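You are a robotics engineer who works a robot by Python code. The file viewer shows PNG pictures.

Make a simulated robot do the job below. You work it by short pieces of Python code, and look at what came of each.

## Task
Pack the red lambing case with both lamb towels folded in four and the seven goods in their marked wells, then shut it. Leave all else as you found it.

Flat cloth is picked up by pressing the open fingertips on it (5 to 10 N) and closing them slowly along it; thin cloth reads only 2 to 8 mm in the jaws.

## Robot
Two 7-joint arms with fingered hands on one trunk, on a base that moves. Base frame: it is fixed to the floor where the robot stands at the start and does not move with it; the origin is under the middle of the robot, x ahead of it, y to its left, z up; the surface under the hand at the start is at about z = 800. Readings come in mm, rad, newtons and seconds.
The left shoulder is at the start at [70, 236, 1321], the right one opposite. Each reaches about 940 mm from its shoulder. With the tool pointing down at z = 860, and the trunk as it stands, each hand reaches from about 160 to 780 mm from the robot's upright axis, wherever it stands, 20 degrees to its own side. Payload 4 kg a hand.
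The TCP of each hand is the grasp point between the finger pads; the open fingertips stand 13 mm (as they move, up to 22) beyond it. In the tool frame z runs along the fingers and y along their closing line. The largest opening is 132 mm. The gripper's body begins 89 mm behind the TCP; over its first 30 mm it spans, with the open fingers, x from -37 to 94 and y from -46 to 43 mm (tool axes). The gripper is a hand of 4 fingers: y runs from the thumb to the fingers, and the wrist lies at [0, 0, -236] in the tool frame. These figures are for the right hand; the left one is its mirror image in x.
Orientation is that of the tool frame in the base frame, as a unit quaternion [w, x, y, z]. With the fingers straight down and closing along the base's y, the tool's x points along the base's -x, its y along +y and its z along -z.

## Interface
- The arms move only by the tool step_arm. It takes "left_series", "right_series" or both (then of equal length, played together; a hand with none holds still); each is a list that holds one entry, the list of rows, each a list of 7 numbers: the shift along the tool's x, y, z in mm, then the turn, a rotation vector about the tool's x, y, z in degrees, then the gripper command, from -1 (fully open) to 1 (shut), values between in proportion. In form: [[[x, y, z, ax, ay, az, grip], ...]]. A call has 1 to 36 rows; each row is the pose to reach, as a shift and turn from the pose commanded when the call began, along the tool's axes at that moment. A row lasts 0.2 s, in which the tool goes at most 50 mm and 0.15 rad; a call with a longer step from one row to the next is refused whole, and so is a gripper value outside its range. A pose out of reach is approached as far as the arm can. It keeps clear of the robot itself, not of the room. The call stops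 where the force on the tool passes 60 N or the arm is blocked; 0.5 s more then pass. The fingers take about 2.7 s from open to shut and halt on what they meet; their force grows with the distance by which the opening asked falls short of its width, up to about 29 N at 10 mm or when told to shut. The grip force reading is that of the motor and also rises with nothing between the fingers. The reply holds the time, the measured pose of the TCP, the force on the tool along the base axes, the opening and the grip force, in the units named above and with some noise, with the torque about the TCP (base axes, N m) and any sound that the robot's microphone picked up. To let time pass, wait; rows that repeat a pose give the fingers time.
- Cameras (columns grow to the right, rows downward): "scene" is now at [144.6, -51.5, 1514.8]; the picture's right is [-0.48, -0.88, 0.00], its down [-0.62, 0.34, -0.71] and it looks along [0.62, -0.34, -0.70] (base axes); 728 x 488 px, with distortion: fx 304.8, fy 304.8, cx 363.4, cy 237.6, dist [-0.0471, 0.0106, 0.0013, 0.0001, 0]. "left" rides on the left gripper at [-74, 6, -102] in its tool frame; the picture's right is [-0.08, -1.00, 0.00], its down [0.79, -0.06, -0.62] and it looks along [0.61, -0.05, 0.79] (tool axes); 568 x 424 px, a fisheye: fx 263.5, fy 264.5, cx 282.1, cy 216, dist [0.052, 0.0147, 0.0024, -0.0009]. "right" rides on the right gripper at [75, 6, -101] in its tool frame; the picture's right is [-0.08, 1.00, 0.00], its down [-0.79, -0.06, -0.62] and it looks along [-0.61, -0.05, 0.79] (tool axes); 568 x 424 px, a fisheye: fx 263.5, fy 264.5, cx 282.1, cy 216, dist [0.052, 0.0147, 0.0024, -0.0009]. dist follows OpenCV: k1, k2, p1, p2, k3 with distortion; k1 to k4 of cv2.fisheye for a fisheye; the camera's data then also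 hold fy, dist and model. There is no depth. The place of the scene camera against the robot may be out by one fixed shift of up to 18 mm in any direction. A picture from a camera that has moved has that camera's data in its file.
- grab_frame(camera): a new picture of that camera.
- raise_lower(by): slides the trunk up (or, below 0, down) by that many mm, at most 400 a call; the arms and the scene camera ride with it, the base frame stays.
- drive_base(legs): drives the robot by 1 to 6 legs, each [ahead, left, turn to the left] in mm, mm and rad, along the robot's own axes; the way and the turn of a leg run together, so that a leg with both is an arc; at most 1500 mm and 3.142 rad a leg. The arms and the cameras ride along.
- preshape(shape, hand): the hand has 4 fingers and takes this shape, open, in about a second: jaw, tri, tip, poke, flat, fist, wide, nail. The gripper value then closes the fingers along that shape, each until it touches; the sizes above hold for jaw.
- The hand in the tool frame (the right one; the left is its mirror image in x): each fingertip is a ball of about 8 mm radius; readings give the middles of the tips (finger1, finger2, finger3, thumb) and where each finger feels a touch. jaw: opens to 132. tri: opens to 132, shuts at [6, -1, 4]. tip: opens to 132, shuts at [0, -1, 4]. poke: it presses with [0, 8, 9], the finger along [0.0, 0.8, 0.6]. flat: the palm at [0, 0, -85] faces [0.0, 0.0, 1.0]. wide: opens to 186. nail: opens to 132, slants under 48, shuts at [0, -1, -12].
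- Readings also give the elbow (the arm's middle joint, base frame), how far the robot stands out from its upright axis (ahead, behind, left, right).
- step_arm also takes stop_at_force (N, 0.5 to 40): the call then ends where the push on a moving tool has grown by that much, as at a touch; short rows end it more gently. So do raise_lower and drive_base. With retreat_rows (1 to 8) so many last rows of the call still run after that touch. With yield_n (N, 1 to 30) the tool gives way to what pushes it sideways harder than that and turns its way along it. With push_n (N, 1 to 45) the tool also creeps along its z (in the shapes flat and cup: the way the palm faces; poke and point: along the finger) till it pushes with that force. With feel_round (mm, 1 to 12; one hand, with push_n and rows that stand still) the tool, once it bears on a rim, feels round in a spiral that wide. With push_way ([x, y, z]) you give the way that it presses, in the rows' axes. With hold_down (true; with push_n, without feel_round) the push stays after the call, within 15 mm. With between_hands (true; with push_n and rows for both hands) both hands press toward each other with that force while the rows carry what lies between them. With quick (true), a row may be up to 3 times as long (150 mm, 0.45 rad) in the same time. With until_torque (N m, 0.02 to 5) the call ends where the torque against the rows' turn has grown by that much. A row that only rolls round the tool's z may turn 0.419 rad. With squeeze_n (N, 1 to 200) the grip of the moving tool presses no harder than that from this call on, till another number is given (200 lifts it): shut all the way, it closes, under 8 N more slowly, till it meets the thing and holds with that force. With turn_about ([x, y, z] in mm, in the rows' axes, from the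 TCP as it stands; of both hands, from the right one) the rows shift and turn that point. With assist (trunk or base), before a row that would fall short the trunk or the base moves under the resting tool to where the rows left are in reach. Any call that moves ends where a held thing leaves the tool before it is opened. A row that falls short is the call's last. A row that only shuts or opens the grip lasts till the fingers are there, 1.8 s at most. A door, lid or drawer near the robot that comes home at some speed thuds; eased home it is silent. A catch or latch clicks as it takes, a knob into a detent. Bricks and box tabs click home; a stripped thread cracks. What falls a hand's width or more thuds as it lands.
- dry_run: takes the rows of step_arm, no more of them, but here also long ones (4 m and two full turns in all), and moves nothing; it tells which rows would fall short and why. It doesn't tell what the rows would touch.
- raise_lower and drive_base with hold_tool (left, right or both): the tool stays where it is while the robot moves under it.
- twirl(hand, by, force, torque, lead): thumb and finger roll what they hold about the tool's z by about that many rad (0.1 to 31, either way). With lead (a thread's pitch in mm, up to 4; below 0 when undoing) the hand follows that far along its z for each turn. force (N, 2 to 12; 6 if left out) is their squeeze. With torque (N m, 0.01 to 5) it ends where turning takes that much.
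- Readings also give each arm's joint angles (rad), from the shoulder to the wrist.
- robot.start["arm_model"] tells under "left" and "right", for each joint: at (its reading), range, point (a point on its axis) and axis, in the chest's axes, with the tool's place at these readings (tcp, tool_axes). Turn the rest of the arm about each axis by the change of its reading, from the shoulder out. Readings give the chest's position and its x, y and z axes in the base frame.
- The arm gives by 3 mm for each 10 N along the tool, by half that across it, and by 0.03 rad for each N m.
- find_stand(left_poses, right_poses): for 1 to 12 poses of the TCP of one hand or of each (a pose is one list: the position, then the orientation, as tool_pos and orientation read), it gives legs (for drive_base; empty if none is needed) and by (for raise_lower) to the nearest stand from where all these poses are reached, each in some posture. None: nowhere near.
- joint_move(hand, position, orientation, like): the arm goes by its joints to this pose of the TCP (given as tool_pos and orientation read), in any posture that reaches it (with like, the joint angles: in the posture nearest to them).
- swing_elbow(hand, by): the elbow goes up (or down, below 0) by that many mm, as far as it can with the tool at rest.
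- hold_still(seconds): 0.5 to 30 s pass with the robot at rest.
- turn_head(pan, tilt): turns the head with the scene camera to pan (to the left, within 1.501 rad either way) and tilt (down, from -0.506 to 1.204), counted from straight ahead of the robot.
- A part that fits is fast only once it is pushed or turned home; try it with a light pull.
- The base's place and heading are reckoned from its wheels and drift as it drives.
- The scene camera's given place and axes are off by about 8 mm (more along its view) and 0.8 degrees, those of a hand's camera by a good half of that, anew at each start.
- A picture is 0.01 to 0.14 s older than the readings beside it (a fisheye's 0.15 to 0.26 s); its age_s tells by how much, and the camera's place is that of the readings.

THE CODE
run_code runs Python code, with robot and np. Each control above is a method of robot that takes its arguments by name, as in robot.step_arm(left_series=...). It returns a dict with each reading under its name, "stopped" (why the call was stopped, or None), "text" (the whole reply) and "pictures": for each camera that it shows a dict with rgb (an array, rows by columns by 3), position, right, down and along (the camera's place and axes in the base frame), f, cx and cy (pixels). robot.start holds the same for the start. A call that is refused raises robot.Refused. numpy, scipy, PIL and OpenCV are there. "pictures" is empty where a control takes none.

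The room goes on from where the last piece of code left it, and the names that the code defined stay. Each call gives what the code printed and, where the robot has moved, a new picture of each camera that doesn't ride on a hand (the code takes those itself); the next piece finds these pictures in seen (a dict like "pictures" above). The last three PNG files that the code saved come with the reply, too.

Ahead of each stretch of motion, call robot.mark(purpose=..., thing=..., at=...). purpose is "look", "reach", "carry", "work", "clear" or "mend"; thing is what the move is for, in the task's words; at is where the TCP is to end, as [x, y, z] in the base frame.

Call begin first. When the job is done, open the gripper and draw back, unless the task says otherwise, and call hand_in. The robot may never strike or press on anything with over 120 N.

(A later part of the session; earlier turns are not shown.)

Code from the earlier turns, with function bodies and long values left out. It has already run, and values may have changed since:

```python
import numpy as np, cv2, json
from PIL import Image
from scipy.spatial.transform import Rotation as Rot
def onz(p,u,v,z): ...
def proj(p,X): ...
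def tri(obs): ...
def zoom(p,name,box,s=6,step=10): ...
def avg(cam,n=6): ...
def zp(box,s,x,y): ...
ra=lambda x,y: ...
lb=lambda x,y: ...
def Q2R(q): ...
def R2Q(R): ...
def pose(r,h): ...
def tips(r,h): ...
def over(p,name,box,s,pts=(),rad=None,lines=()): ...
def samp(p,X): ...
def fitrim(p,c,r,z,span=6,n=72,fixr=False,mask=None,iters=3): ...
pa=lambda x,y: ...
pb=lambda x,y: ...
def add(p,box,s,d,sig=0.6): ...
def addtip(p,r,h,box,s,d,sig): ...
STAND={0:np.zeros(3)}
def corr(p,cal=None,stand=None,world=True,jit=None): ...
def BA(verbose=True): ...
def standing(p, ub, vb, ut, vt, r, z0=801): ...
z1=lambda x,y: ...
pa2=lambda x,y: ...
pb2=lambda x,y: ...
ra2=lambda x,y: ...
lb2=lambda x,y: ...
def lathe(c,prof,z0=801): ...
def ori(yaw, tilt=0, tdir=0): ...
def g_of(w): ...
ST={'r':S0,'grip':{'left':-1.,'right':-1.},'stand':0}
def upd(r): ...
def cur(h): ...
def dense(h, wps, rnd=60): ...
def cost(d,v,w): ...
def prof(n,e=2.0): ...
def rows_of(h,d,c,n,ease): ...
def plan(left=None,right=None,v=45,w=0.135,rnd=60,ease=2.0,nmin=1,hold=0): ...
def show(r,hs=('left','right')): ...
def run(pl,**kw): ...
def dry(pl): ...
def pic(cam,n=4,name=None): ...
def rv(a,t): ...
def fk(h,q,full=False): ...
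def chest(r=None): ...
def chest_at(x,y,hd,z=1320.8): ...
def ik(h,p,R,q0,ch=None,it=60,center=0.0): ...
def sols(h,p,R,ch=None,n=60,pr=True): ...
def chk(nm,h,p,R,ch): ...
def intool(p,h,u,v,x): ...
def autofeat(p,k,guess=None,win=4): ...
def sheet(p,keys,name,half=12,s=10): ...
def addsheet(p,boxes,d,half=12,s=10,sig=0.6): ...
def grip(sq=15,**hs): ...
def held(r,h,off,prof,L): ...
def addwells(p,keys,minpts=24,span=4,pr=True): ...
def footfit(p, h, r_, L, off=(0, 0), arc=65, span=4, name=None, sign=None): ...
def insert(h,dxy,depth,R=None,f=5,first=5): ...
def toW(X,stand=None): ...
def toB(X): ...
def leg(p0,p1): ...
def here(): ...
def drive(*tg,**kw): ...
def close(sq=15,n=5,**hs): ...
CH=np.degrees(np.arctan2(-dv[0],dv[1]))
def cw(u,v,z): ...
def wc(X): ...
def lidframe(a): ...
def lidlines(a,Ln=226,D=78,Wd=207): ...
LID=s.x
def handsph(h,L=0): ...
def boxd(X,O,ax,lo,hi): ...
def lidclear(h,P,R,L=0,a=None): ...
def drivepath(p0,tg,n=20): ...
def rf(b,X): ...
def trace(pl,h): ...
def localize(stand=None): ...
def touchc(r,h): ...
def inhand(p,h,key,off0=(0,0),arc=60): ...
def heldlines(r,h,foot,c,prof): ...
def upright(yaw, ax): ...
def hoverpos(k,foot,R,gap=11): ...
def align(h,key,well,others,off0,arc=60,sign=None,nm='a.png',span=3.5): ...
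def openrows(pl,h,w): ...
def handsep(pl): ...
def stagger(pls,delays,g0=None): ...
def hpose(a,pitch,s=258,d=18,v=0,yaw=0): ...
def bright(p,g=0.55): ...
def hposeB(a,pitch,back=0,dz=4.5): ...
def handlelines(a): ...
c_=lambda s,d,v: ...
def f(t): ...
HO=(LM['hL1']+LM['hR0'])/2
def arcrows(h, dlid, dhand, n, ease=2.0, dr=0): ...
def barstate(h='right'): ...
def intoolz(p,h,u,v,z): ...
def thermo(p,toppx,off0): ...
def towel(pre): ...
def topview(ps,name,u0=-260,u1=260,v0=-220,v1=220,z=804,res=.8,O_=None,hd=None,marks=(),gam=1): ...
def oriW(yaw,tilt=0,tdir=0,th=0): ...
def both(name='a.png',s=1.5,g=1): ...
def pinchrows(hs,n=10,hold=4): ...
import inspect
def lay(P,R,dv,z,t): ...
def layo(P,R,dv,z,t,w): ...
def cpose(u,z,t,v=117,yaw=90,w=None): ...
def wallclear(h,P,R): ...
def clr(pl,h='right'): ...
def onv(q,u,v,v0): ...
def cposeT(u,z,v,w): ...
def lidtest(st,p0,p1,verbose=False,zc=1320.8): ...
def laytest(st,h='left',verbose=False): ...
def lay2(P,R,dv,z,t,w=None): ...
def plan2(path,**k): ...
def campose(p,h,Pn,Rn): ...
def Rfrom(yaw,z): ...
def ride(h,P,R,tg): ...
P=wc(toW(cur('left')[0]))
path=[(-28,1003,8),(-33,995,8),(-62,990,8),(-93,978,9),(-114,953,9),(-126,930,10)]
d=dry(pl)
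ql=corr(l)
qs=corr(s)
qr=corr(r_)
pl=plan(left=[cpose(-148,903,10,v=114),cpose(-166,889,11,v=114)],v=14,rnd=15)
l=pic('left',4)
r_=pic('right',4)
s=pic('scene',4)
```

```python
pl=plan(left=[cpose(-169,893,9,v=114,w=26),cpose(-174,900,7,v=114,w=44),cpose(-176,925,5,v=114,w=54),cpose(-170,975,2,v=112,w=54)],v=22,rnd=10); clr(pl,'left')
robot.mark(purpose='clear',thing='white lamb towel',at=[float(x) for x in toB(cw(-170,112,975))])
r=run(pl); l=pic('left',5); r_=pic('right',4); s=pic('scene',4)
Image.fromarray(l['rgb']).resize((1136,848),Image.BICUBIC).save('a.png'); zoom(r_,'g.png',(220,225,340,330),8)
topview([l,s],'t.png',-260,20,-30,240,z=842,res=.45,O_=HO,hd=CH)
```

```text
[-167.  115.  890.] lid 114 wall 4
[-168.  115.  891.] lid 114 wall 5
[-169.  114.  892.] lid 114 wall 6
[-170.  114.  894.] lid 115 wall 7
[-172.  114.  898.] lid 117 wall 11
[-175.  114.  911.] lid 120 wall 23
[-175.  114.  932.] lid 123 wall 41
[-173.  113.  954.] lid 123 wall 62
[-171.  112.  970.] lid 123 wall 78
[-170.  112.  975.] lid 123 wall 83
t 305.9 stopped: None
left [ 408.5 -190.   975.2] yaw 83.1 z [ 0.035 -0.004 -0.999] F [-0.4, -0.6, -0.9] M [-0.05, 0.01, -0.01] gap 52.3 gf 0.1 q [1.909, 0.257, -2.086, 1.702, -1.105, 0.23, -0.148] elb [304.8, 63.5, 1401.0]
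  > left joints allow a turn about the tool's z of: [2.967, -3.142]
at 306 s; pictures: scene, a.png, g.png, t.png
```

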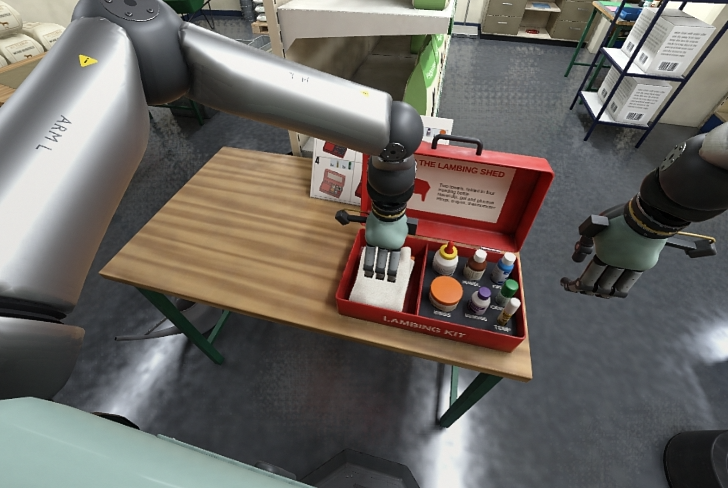

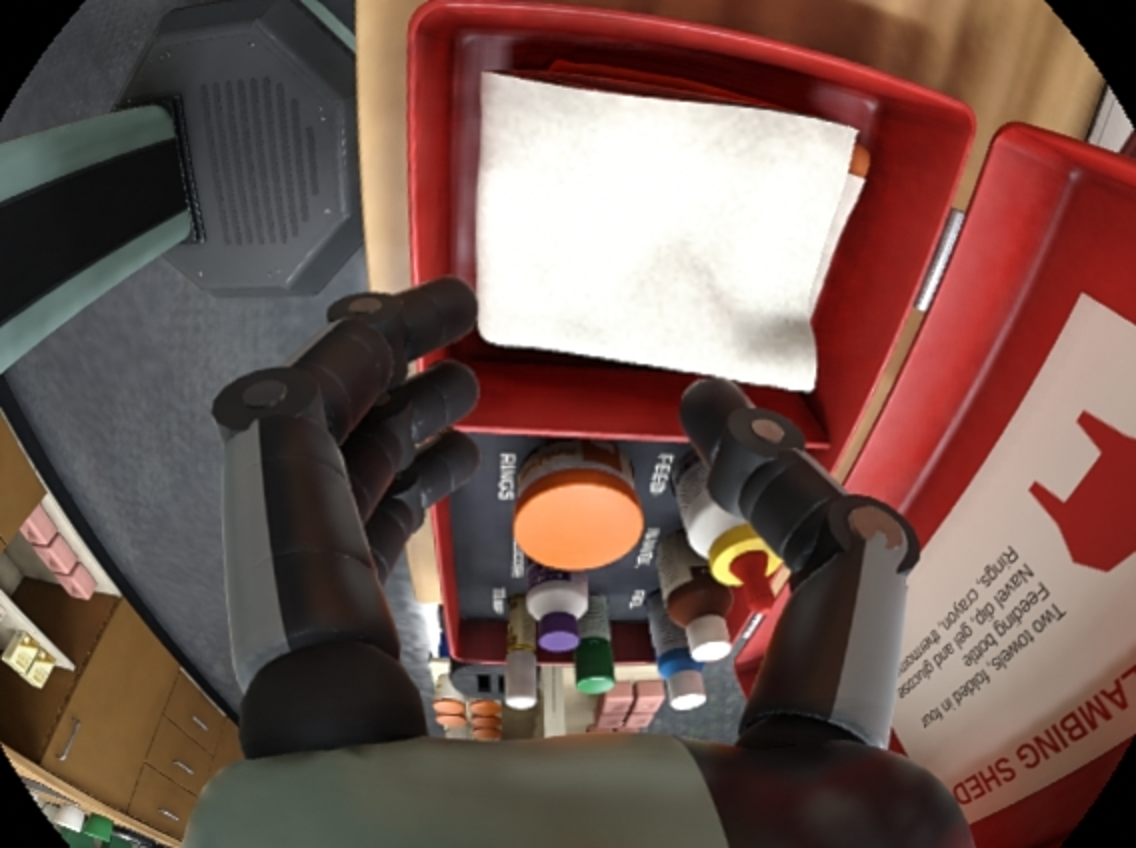

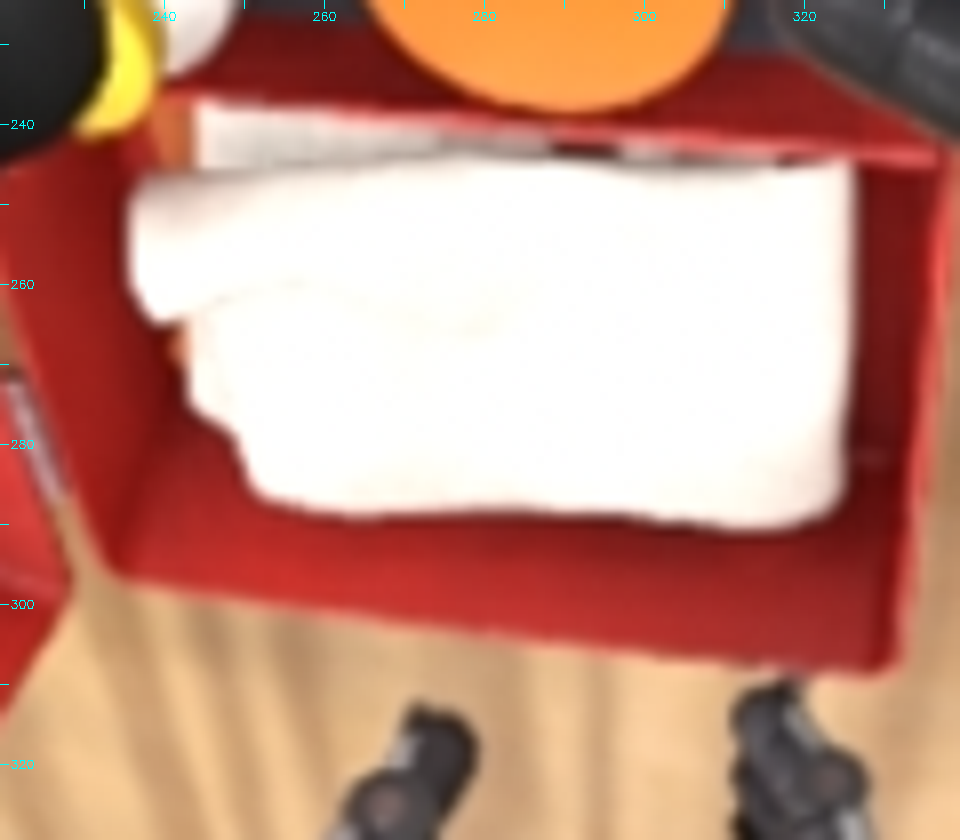

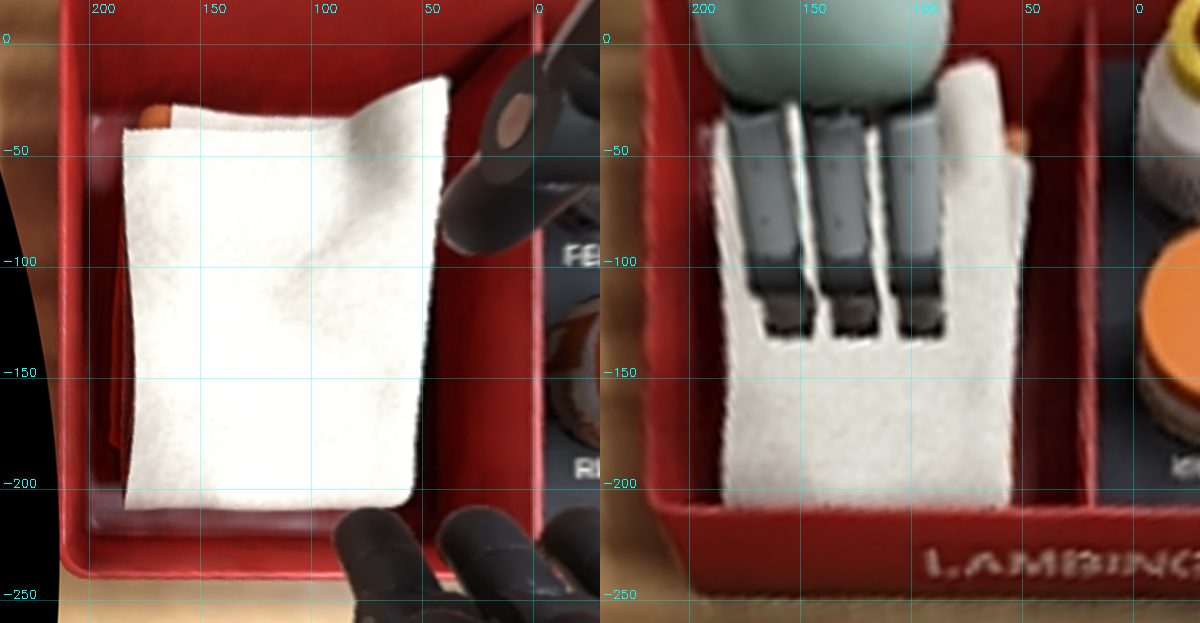

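```python
qs,ql,qr=corr(s),corr(l),corr(r_)
zoom(s,'z.png',(385,235,425,285),14)
for nm,ob in(('raised corner',[(ql,406,194),(qs,405,246.5)]),('raised corner',[(ql,406,194),(qr,236,251)]),('top BL',[(ql,428,64.5),(qr,252,286)]),('front L',[(ql,241,35.5),(qr,322,289)]),('front R',[(ql,243,170),(qr,325.5,244.5)])):
    X,e=tri(ob); print(nm,wc(X).round(),e)
a=over(qs,None,(410,120,570,200),8,lines=handlelines(LID[0])) if 'lines' in inspect.signature(over).parameters else None
```

```text
raised corner [-56.  76. 898.] [1.2, 1.2]
raised corner [-38.  60. 872.] [1.9, 1.9]
top BL [-48. 185. 858.] [0.5, 0.5]
front L [-206.  184.  846.] [2.2, 2.2]
front R [-205.   54.  838.] [1.2, 1.2]
at 306 s; pictures: z.png
```

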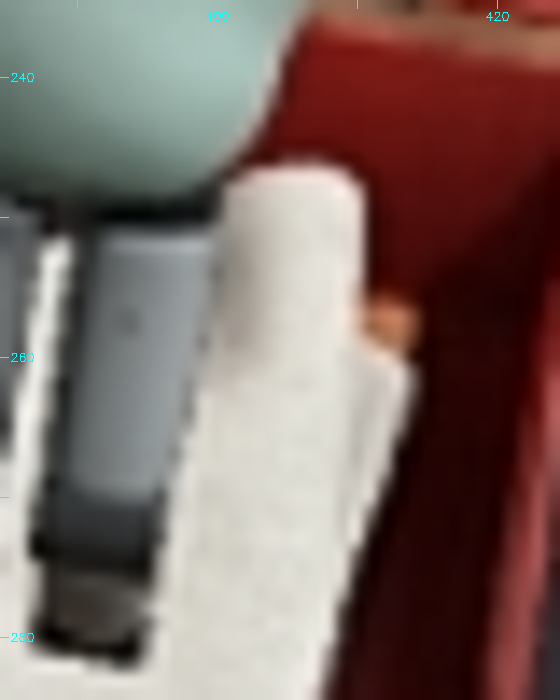

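```python
pl=plan(left=[cposeT(-75,945,92,14),cposeT(-56,912,84,6),cposeT(-55,885,80,6),cposeT(-54,862,74,6)],v=22,rnd=20); clr(pl,'left'); d=dry(pl)
robot.mark(purpose='work',thing='white lamb towel',at=[float(x) for x in toB(cw(-54,74,862))])
r=run(pl); l=pic('left',3); r_=pic('right',3)
Image.fromarray(l['rgb']).resize((1136,848),Image.BICUBIC).save('a.png'); zoom(r_,'g.png',(210,215,340,330),8)
```

```text
[-163.  109.  974.] lid 116 wall 84
[-149.  106.  969.] lid 100 wall 87
[-129.  102.  963.] lid 79 wall 85
[-110.   99.  956.] lid 58 wall 78
[-90.  95. 950.] lid 37 wall 71
[-73.  91. 939.] lid 18 wall 55
[-62.  86. 922.] lid 4 wall 35
[-56.  83. 903.] lid -5 wall 16
[-55.  79. 882.] lid -10 wall 1
[-54.  75. 867.] lid -13 wall -9
[-54.  74. 862.] lid -13 wall -9
11 rows; every row is in reach
left fingertips at the last pose, as now bent (base frame): [[484.0, -211.0, 856.0], [482.0, -234.0, 857.0], [480.0, -257.0, 856.0], [552.0, -242.0, 857.0]]
t 309.3 stopped: None
left [ 516.4 -237.2  860.5] yaw 83.0 z [-0.024  0.006 -1.   ] F [1.2, -0.6, 0.7] M [0.01, -0.02, -0.01] gap 3.3 gf 1.2 q [1.552, -0.127, -2.231, 0.738, -1.094, 0.471, -0.59] elb [301.7, -69.8, 1276.8]
  > left joints allow a turn about the tool's z of: [2.618, -4.363]
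at 309 s; pictures: scene, a.png, g.png
```

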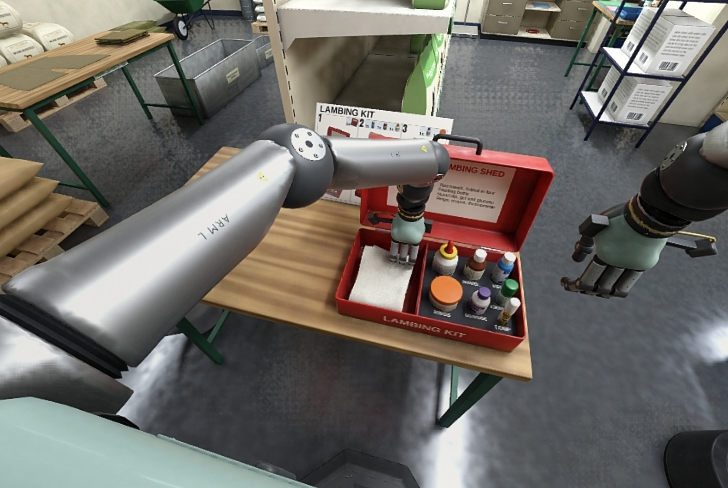

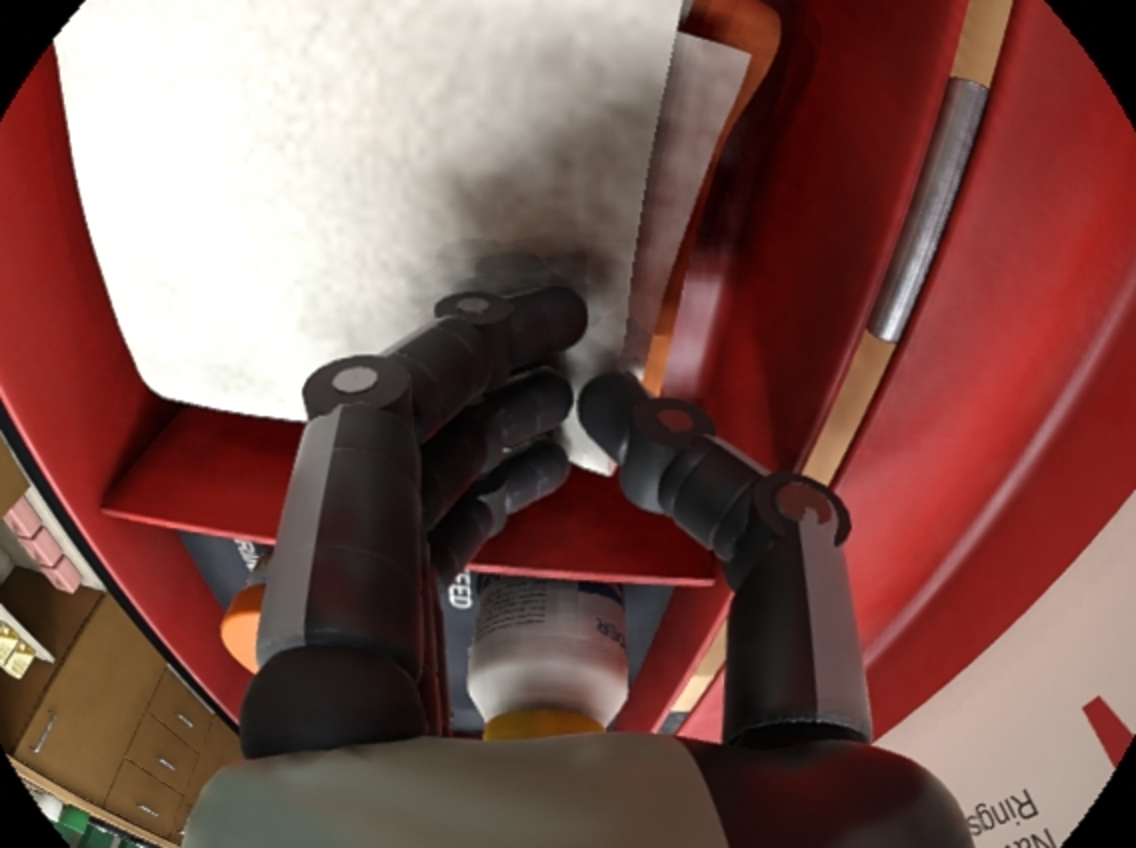

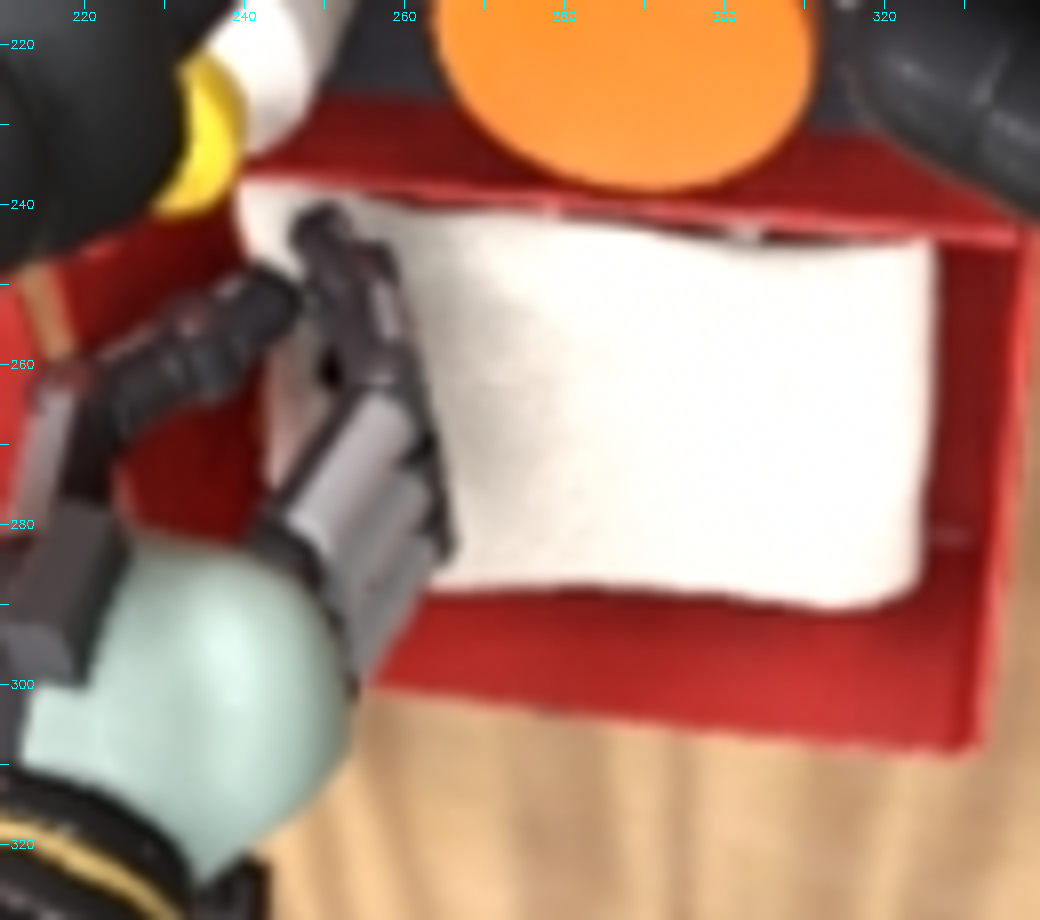

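```python
b0=here(); PkL=toB(rf(b0,[440,300,1010])); RkL=oriW(b0[2]+100,0,0)
pl=plan(left=[cposeT(-60,905,80,8),cposeT(-100,975,130,30),(PkL,RkL,70)],v=42,rnd=50); clr(pl,'left'); d=dry(pl)
if 'every row is in reach' in d['text']:
    robot.mark(purpose='clear',thing='white lamb towel',at=[float(x) for x in PkL])
    r=run(pl); s=pic('scene',8); r_=pic('right',6); l=pic('left',4)
    zoom(s,'z.png',(325,215,535,360),7); zoom(r_,'g.png',(170,80,360,320),5)
    qs,qr=corr(s),corr(r_)
    Image.fromarray(np.hstack([over(qs,None,(420,120,500,170),10,lines=handlelines(LID[0])),over(qr,None,(55,295,135,375),6,lines=handlelines(LID[0]))[:480].repeat(1,0).tolist()+[np.zeros((480,3),np.uint8).tolist()]*20]).astype(np.uint8)).save('a.png')
```

```text
[-56.  77. 871.] lid -10 wall -7
[-62.  82. 901.] lid 0 wall 20
[-74.  98. 930.] lid 18 wall 49
[-93. 121. 958.] lid 41 wall 82
[-115.  150.  976.] lid 66 wall 88
[-139.  183.  983.] lid 91 wall 89
[-163.  216.  989.] lid 117 wall 94
[-188.  249.  994.] lid 149 wall 99
[-212.  282.  999.] lid 184 wall 105
[-236.  315. 1005.] lid 223 wall 110
[-255.  340. 1009.] lid 252 wall 114
[-261.  348. 1010.] lid 262 wall 115
12 rows; every row is in reach
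left fingertips at the last pose, as now bent (base frame): [[334.0, 79.0, 1006.0], [334.0, 56.0, 1006.0], [336.0, 33.0, 1006.0], [353.0, 57.0, 1008.0]]
t 312.8 stopped: None
left [ 343.8   55.6 1009. ] yaw 93.0 z [ 0.    -0.003 -1.   ] F [0.1, 0.3, -0.2] M [0.02, -0.02, -0.01] gap 69.7 gf 0.1 q [2.101, 0.995, -2.161, 2.145, -1.304, 0.161, -0.311] elb [192.0, 289.9, 1393.6]
  > left joints allow a turn about the tool's z of: [2.618, -3.316]
at 313 s; pictures: scene, z.png, g.png, a.png
```

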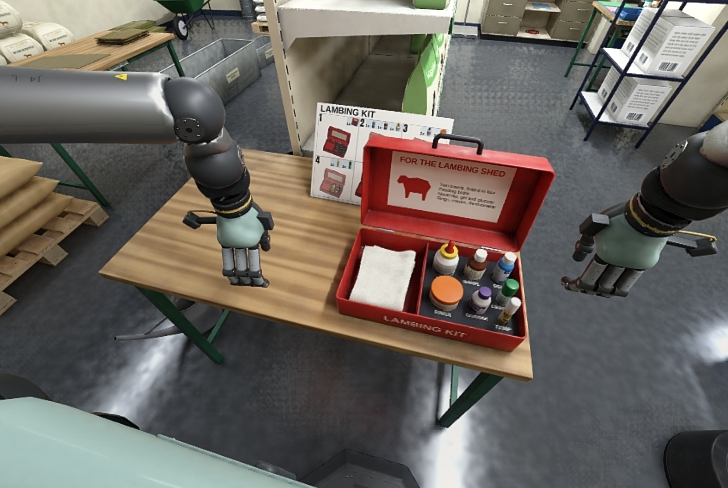

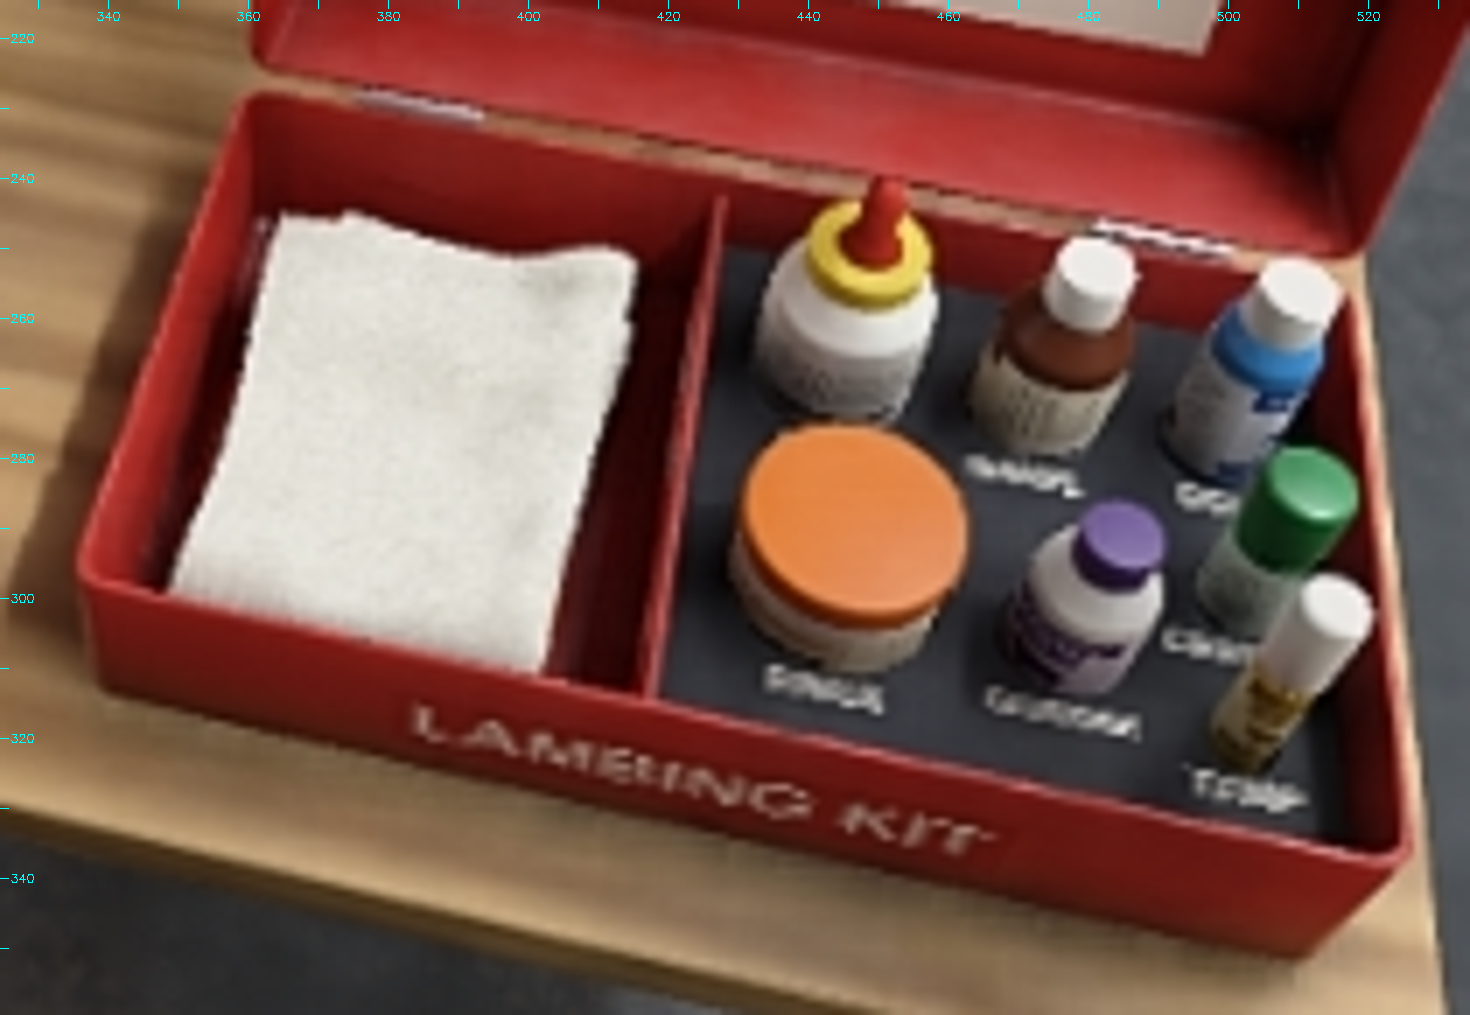

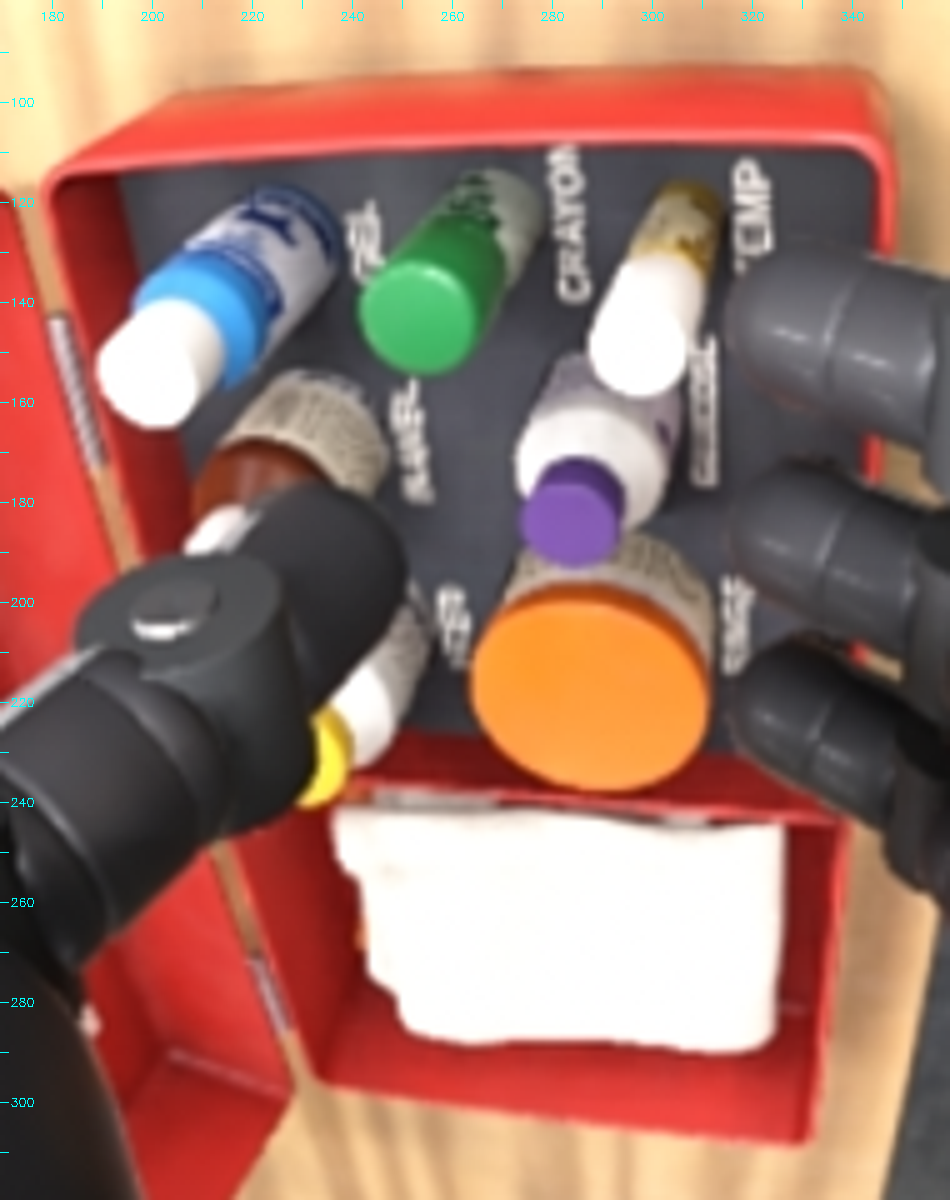

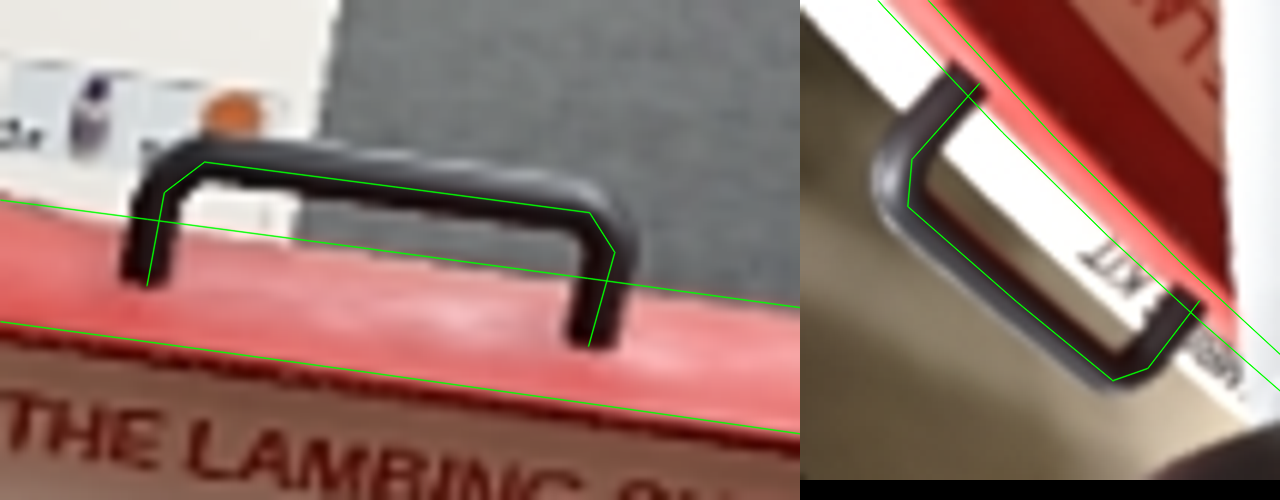

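```python
st=tuple(here())
for p0,p1 in((68,47),(72,46),(76,45),(72,43),(80,45)): print(p0,p1,'%.0f %.2f'%lidtest(st,p0,p1))
ql=corr(l)
Pp,Rp=hposeB(LID[0],72,back=42); print(wc(toW(Pp)).round())
pl=plan(right=[(toB(cw(-40,-90,1185)),Rp,32),(Pp,Rp,32)],v=40,rnd=70)
Rz=Rot.from_euler('z',STAND[ST['stand']][2],degrees=True).as_matrix()
print([round(lidclear('right',toW(P),Rz@R)) for P,R in trace(pl,'right')]); d=dry(pl)
```

```text
68 47 0 0.06
72 46 0 0.04
76 45 25 0.00
72 43 0 0.00
80 45 107 0.00
[  64.    0. 1177.]
[172, 158, 138, 120, 106, 94, 77, 52, 37, 35, 22, 17]
12 rows; every row is in reach
right fingertips at the last pose, as now bent (base frame): [[600.0, -348.0, 1164.0], [604.0, -325.0, 1164.0], [605.0, -302.0, 1164.0], [649.0, -330.0, 1182.0]]
at 313 s; pictures: scene
```

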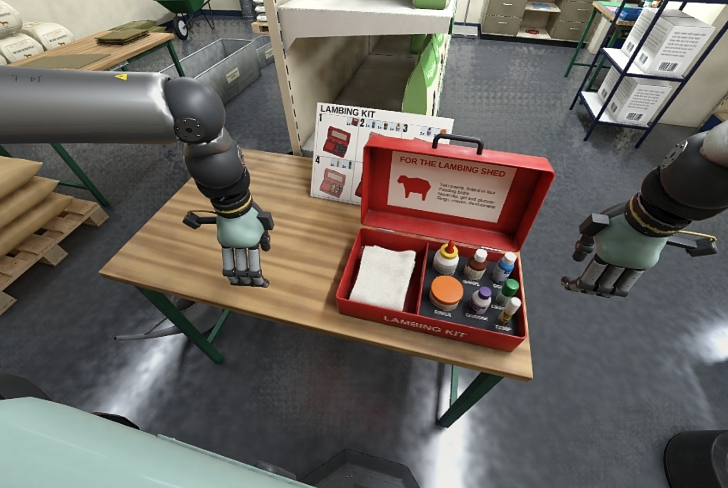

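```python
Pp,Rp=hposeB(LID[0],70,back=42)
pl=plan(right=[(toB(cw(-40,-90,1190)),Rp,32),(Pp,Rp,32)],v=40,rnd=70); d=dry(pl)
if 'every row is in reach' in d['text']:
    robot.mark(purpose='reach',thing='lid handle of the red lambing case',at=[float(x) for x in hposeB(LID[0],70,dz=1.5)[0]])
    r=run(pl); r_=pic('right',5); s=pic('scene',4); qr=corr(r_)
    over(qr,'a.png',(150,60,450,330),4,lines=handlelines(LID[0])); print(wc(toW(cur('right')[0])))
```

```text
12 rows; every row is in reach
right fingertips at the last pose, as now bent (base frame): [[599.0, -348.0, 1163.0], [603.0, -325.0, 1163.0], [604.0, -302.0, 1163.0], [648.0, -330.0, 1182.0]]
t 316.5 stopped: None
right [ 622.7 -327.  1177.3] yaw 83.1 z [ 0.342 -0.044 -0.939] F [-0.8, 0.2, -0.3] M [0.0, 0.03, -0.03] gap 32.6 gf 0.1 q [2.068, -0.094, -2.271, 0.773, -1.131, 0.597, -0.618] elb [226.2, -408.0, 1446.7]
  > right joints allow a turn about the tool's z of: [4.014, -2.618]
[  61.02669986   -0.75459719 1177.3       ]
at 316 s; pictures: scene, a.png
```

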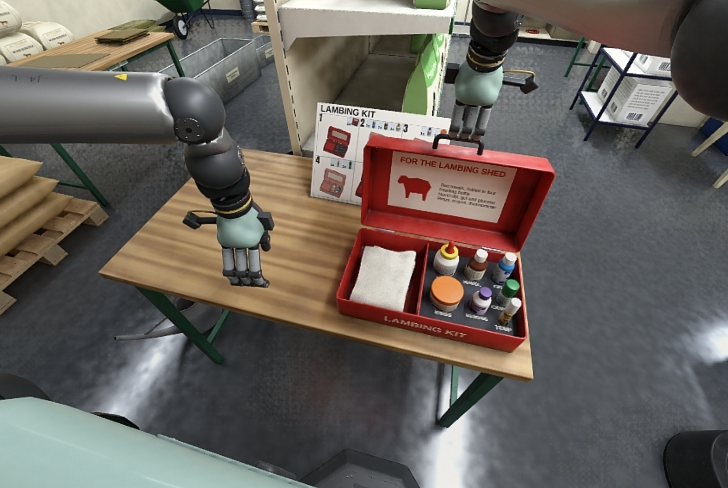

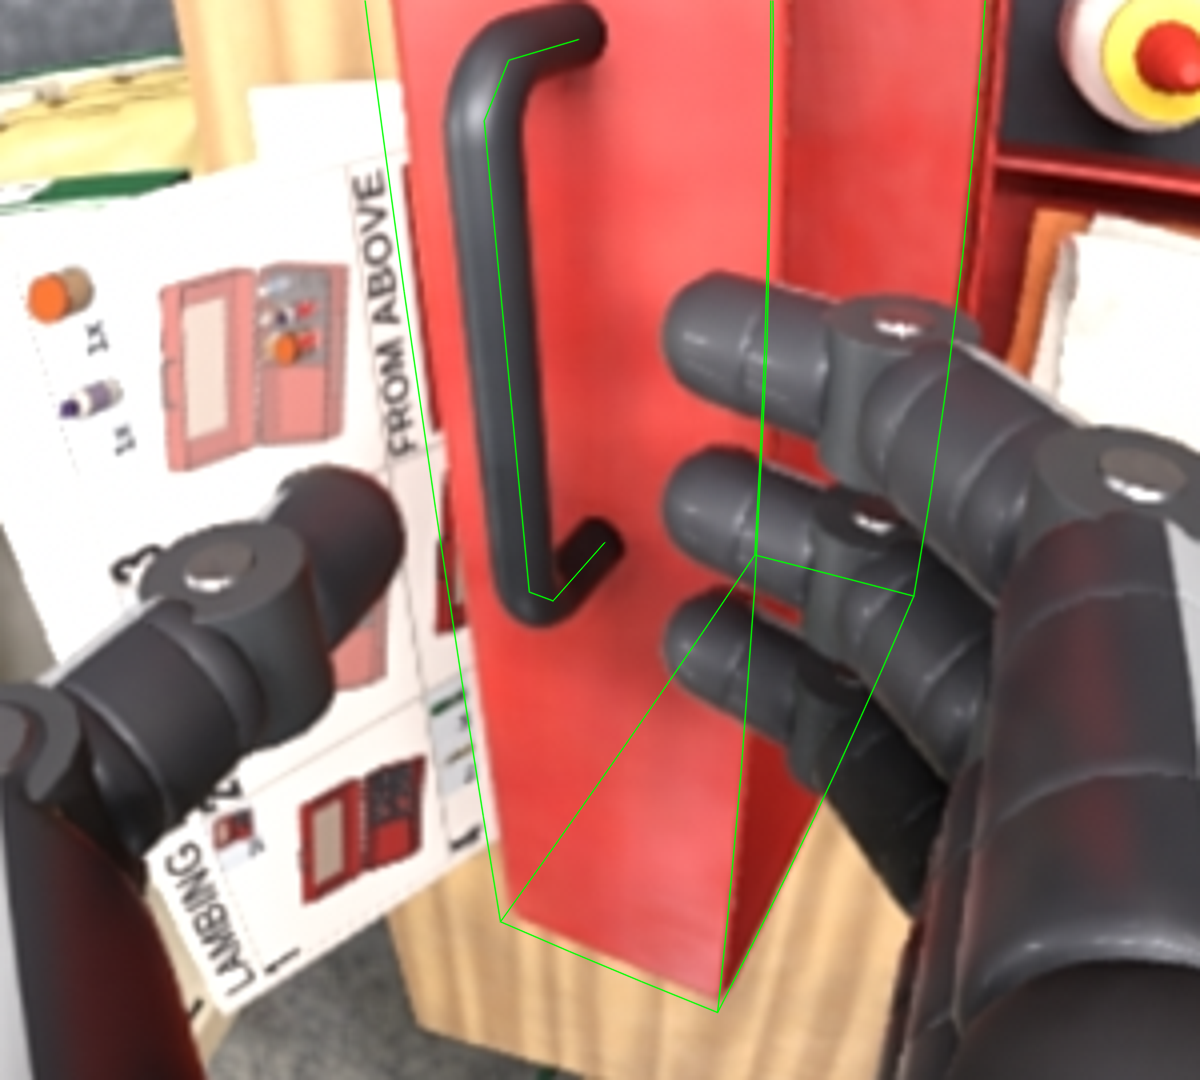

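```python
Pg,Rg=hposeB(LID[0],70,dz=2.0); Pg=Pg+Rg[:,1]*0.8
pl=plan(right=[(Pg,Rg,32)],v=16); r=run(pl)
r=close(13,4,right=(0,0,0)); r_=pic('right',4); qr=corr(r_)
over(qr,'a.png',(150,60,450,330),4,lines=handlelines(LID[0])); print(barstate())
```

```text
t 317.9 stopped: None
right [ 638.5 -327.9 1133.8] yaw 83.1 z [ 0.342 -0.044 -0.939] F [0.2, -0.1, 0.2] M [-0.02, -0.03, -0.04] gap 32.6 gf 0.0 q [1.976, -0.131, -2.313, 0.688, -1.077, 0.588, -0.62] elb [240.8, -399.8, 1415.3]
  > right joints allow a turn about the tool's z of: [4.014, -2.618]
t 320.1 stopped: None
right [ 638.4 -327.9 1133.3] yaw 83.3 z [ 0.341 -0.042 -0.939] F [-0.9, -0.1, -0.5] M [0.01, 0.05, 0.05] gap 7.2 gf 12.9 q [1.976, -0.129, -2.313, 0.688, -1.077, 0.588, -0.62] elb [240.8, -399.8, 1415.3]
  > left_mean force: [-0.06, -0.02, -0.09]
  > right_mean force: [-0.37, -0.06, -0.06]
  > right_touch: [[23.3, 1.6, 3.9], [0.1, 0.8, 3.0], [-23.0, 0.7, 3.9], [0.2, -9.9, 3.4]]
  > right joints allow a turn about the tool's z of: [4.014, -2.618]
right [[22.6, 7.6, 5.0], [0.3, 6.6, 4.7], [-22.6, 6.1, 5.4], [-0.6, -17.2, 3.2]]
(259.4, 100.7, 0.2)
at 320 s; pictures: scene, a.png
```

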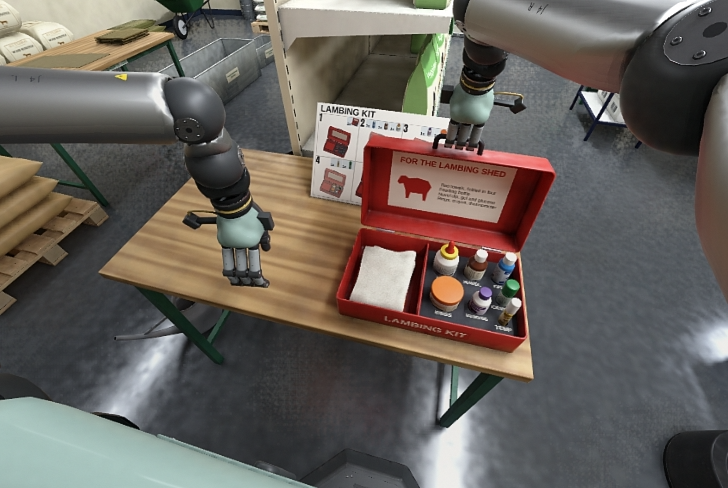

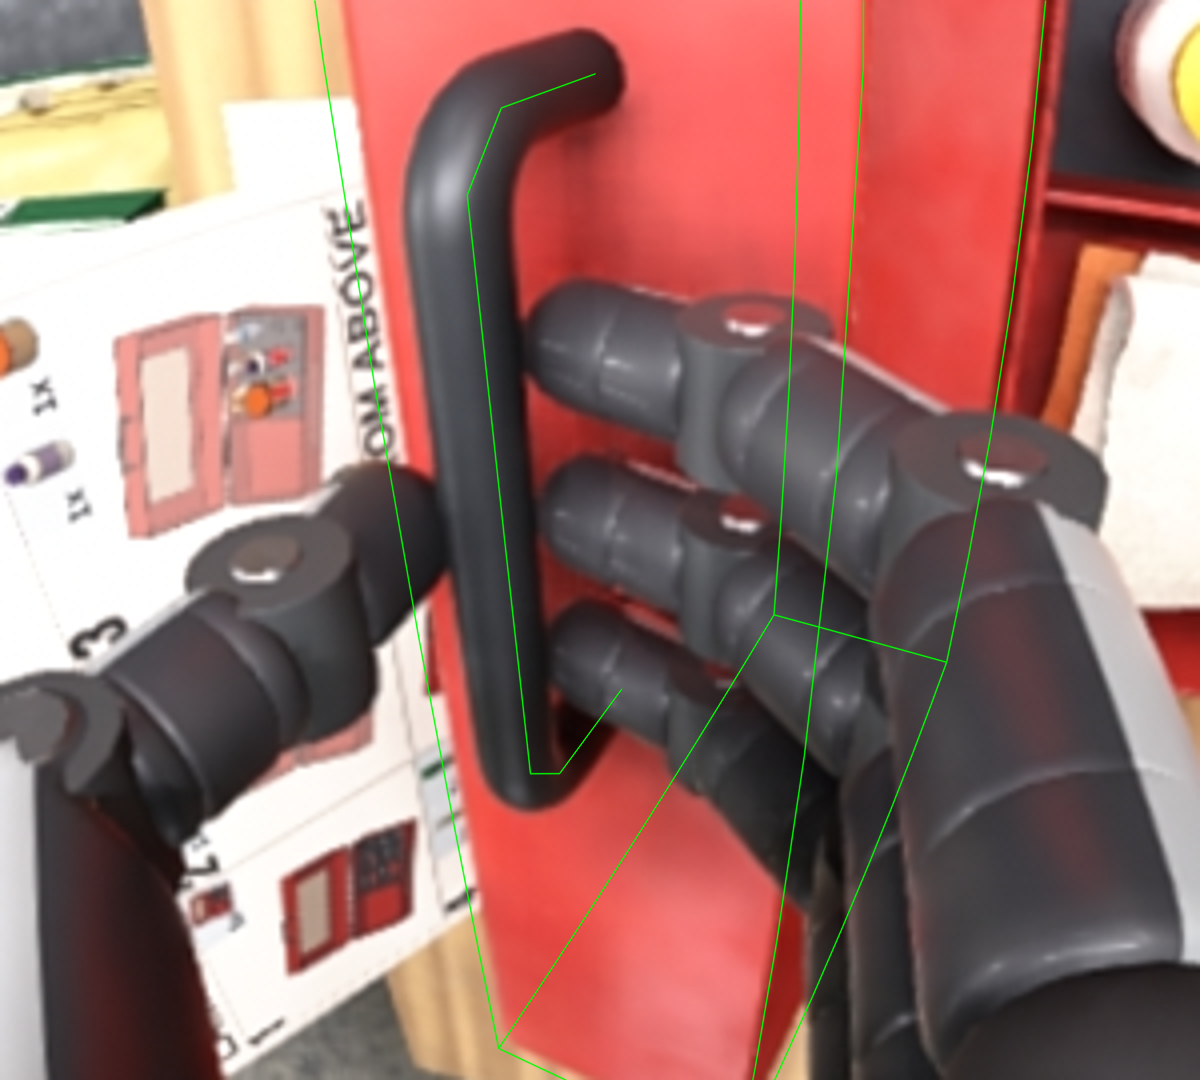

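```python
BAR=np.array([0,-4.3,2.5]); print(barstate())
pl=arcrows('right',48,11,13); d=dry(pl)
if 'every row is in reach' in d['text']:
    robot.mark(purpose='work',thing='lid of the red lambing case',at=[float(x) for x in hposeB(0,47,dz=2.5)[0]])
    r=run(pl); print(r['right_fingertips'],barstate()); r_=pic('right',3); qr=corr(r_)
    over(qr,'a.png',(150,60,450,330),4,lines=handlelines(barstate()[1]))
```

```text
(263.5, 100.8, 0.2)
13 rows; every row is in reach
right fingertips at the last pose, as now bent (base frame): [[421.0, -326.0, 1102.0], [424.0, -303.0, 1102.0], [428.0, -280.0, 1102.0], [443.0, -305.0, 1116.0]]
t 323.1 stopped: None
right [ 427.1 -301.9 1107. ] yaw 83.4 z [ 0.51  -0.06  -0.858] F [6.2, 1.8, -6.8] M [-0.03, -0.04, 0.01] gap 5.9 gf 13.1 q [2.157, 0.304, -1.972, 2.016, -1.196, -0.126, 0.106] elb [193.0, -540.6, 1480.1]
  > right_touch: [[23.0, 2.2, 4.6], [0.0, 2.6, 3.5], [-22.8, 2.3, 4.0], [0.3, -9.0, 2.6]]
  > right joints allow a turn about the tool's z of: [2.967, -3.316]
[[23.4, 6.9, 6.4], [0.6, 7.8, 4.6], [-23.1, 7.1, 6.9], [-0.5, -16.1, 3.1]] (260.6, 52.6, 0.9)
at 323 s; pictures: scene, a.png
```

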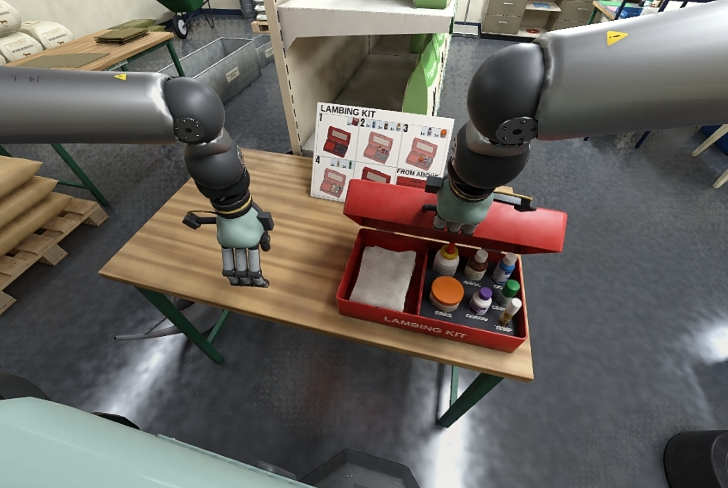

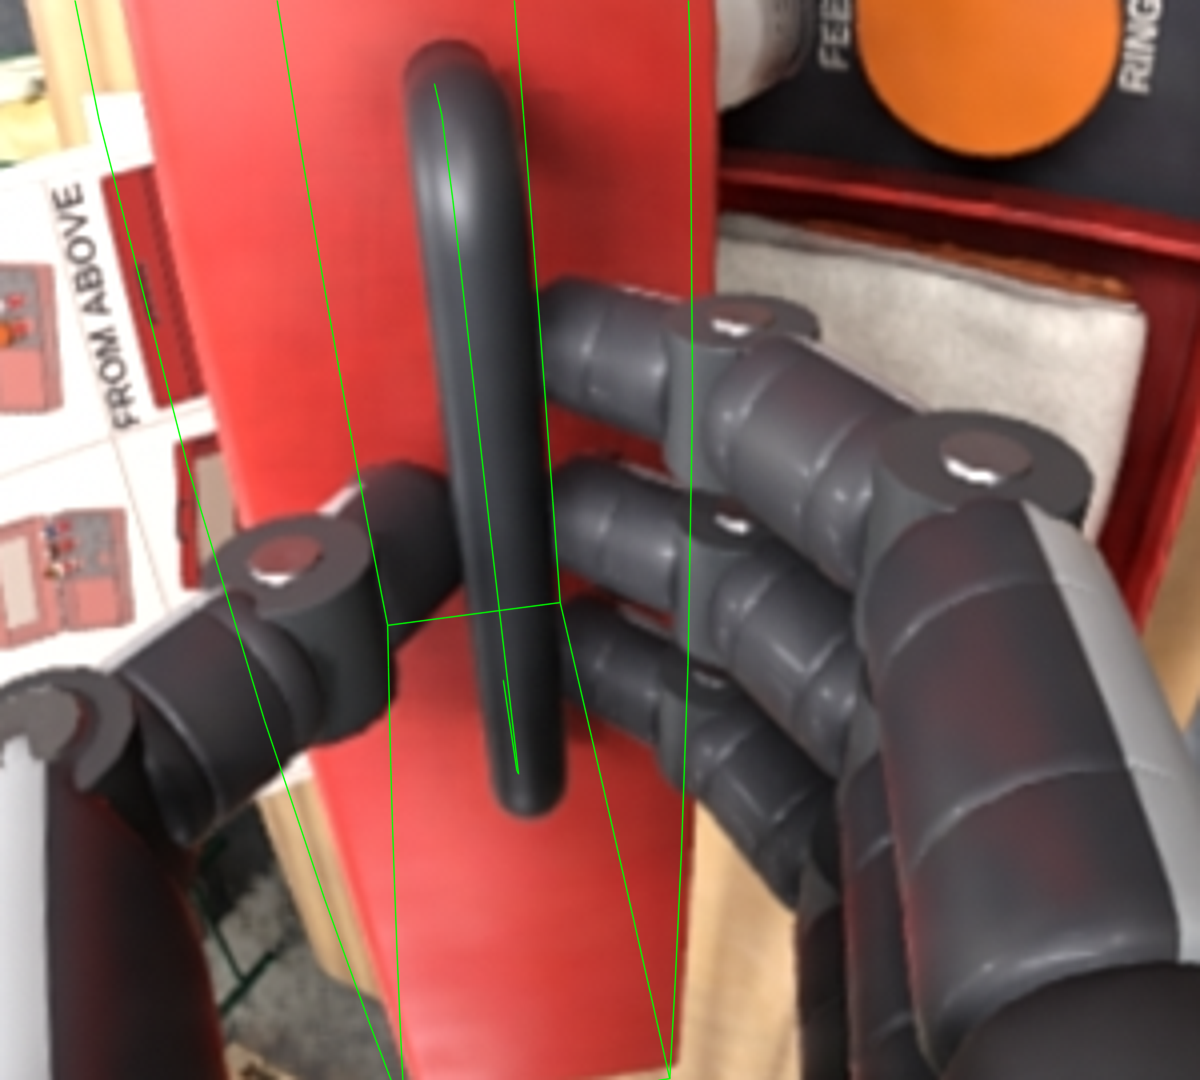

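```python
pl=arcrows('right',46.5,10.5,14); d=dry(pl)
if 'every row is in reach' in d['text']:
    r=run(pl,squeeze_n=10); print(r['right_fingertips'],barstate()); r_=pic('right',3); qr=corr(r_); s=pic('scene',3); l=pic('left',3)
    over(qr,'a.png',(150,60,450,330),4,lines=handlelines(barstate()[1])); zoom(s,'z.png',(320,200,560,370),6)
```

```text
14 rows; every row is in reach
right fingertips at the last pose, as now bent (base frame): [[302.0, -311.0, 934.0], [303.0, -288.0, 934.0], [308.0, -265.0, 934.0], [320.0, -290.0, 952.0]]
t 326.3 stopped: None
right [ 307.4 -288.3  943. ] yaw 83.3 z [ 0.656 -0.075 -0.751] F [8.0, 2.4, -2.6] M [-0.03, 0.03, 0.02] gap 4.0 gf 9.7 q [1.902, -0.173, -2.292, 2.297, -1.34, -0.719, 0.955] elb [246.6, -385.9, 1390.2]
  > right_touch: [[23.7, -0.9, 1.1], [-1.2, -0.2, 1.0], [-23.2, -0.3, 0.7], [0.0, -11.4, 0.0]]
  > right joints allow a turn about the tool's z of: [2.094, -2.443]
[[22.9, 5.2, 4.3], [0.5, 5.5, 4.0], [-23.0, 4.2, 6.1], [0.1, -17.5, 3.9]] (259.3, 6.6, 0.1)
at 326 s; pictures: scene, a.png, z.png
```

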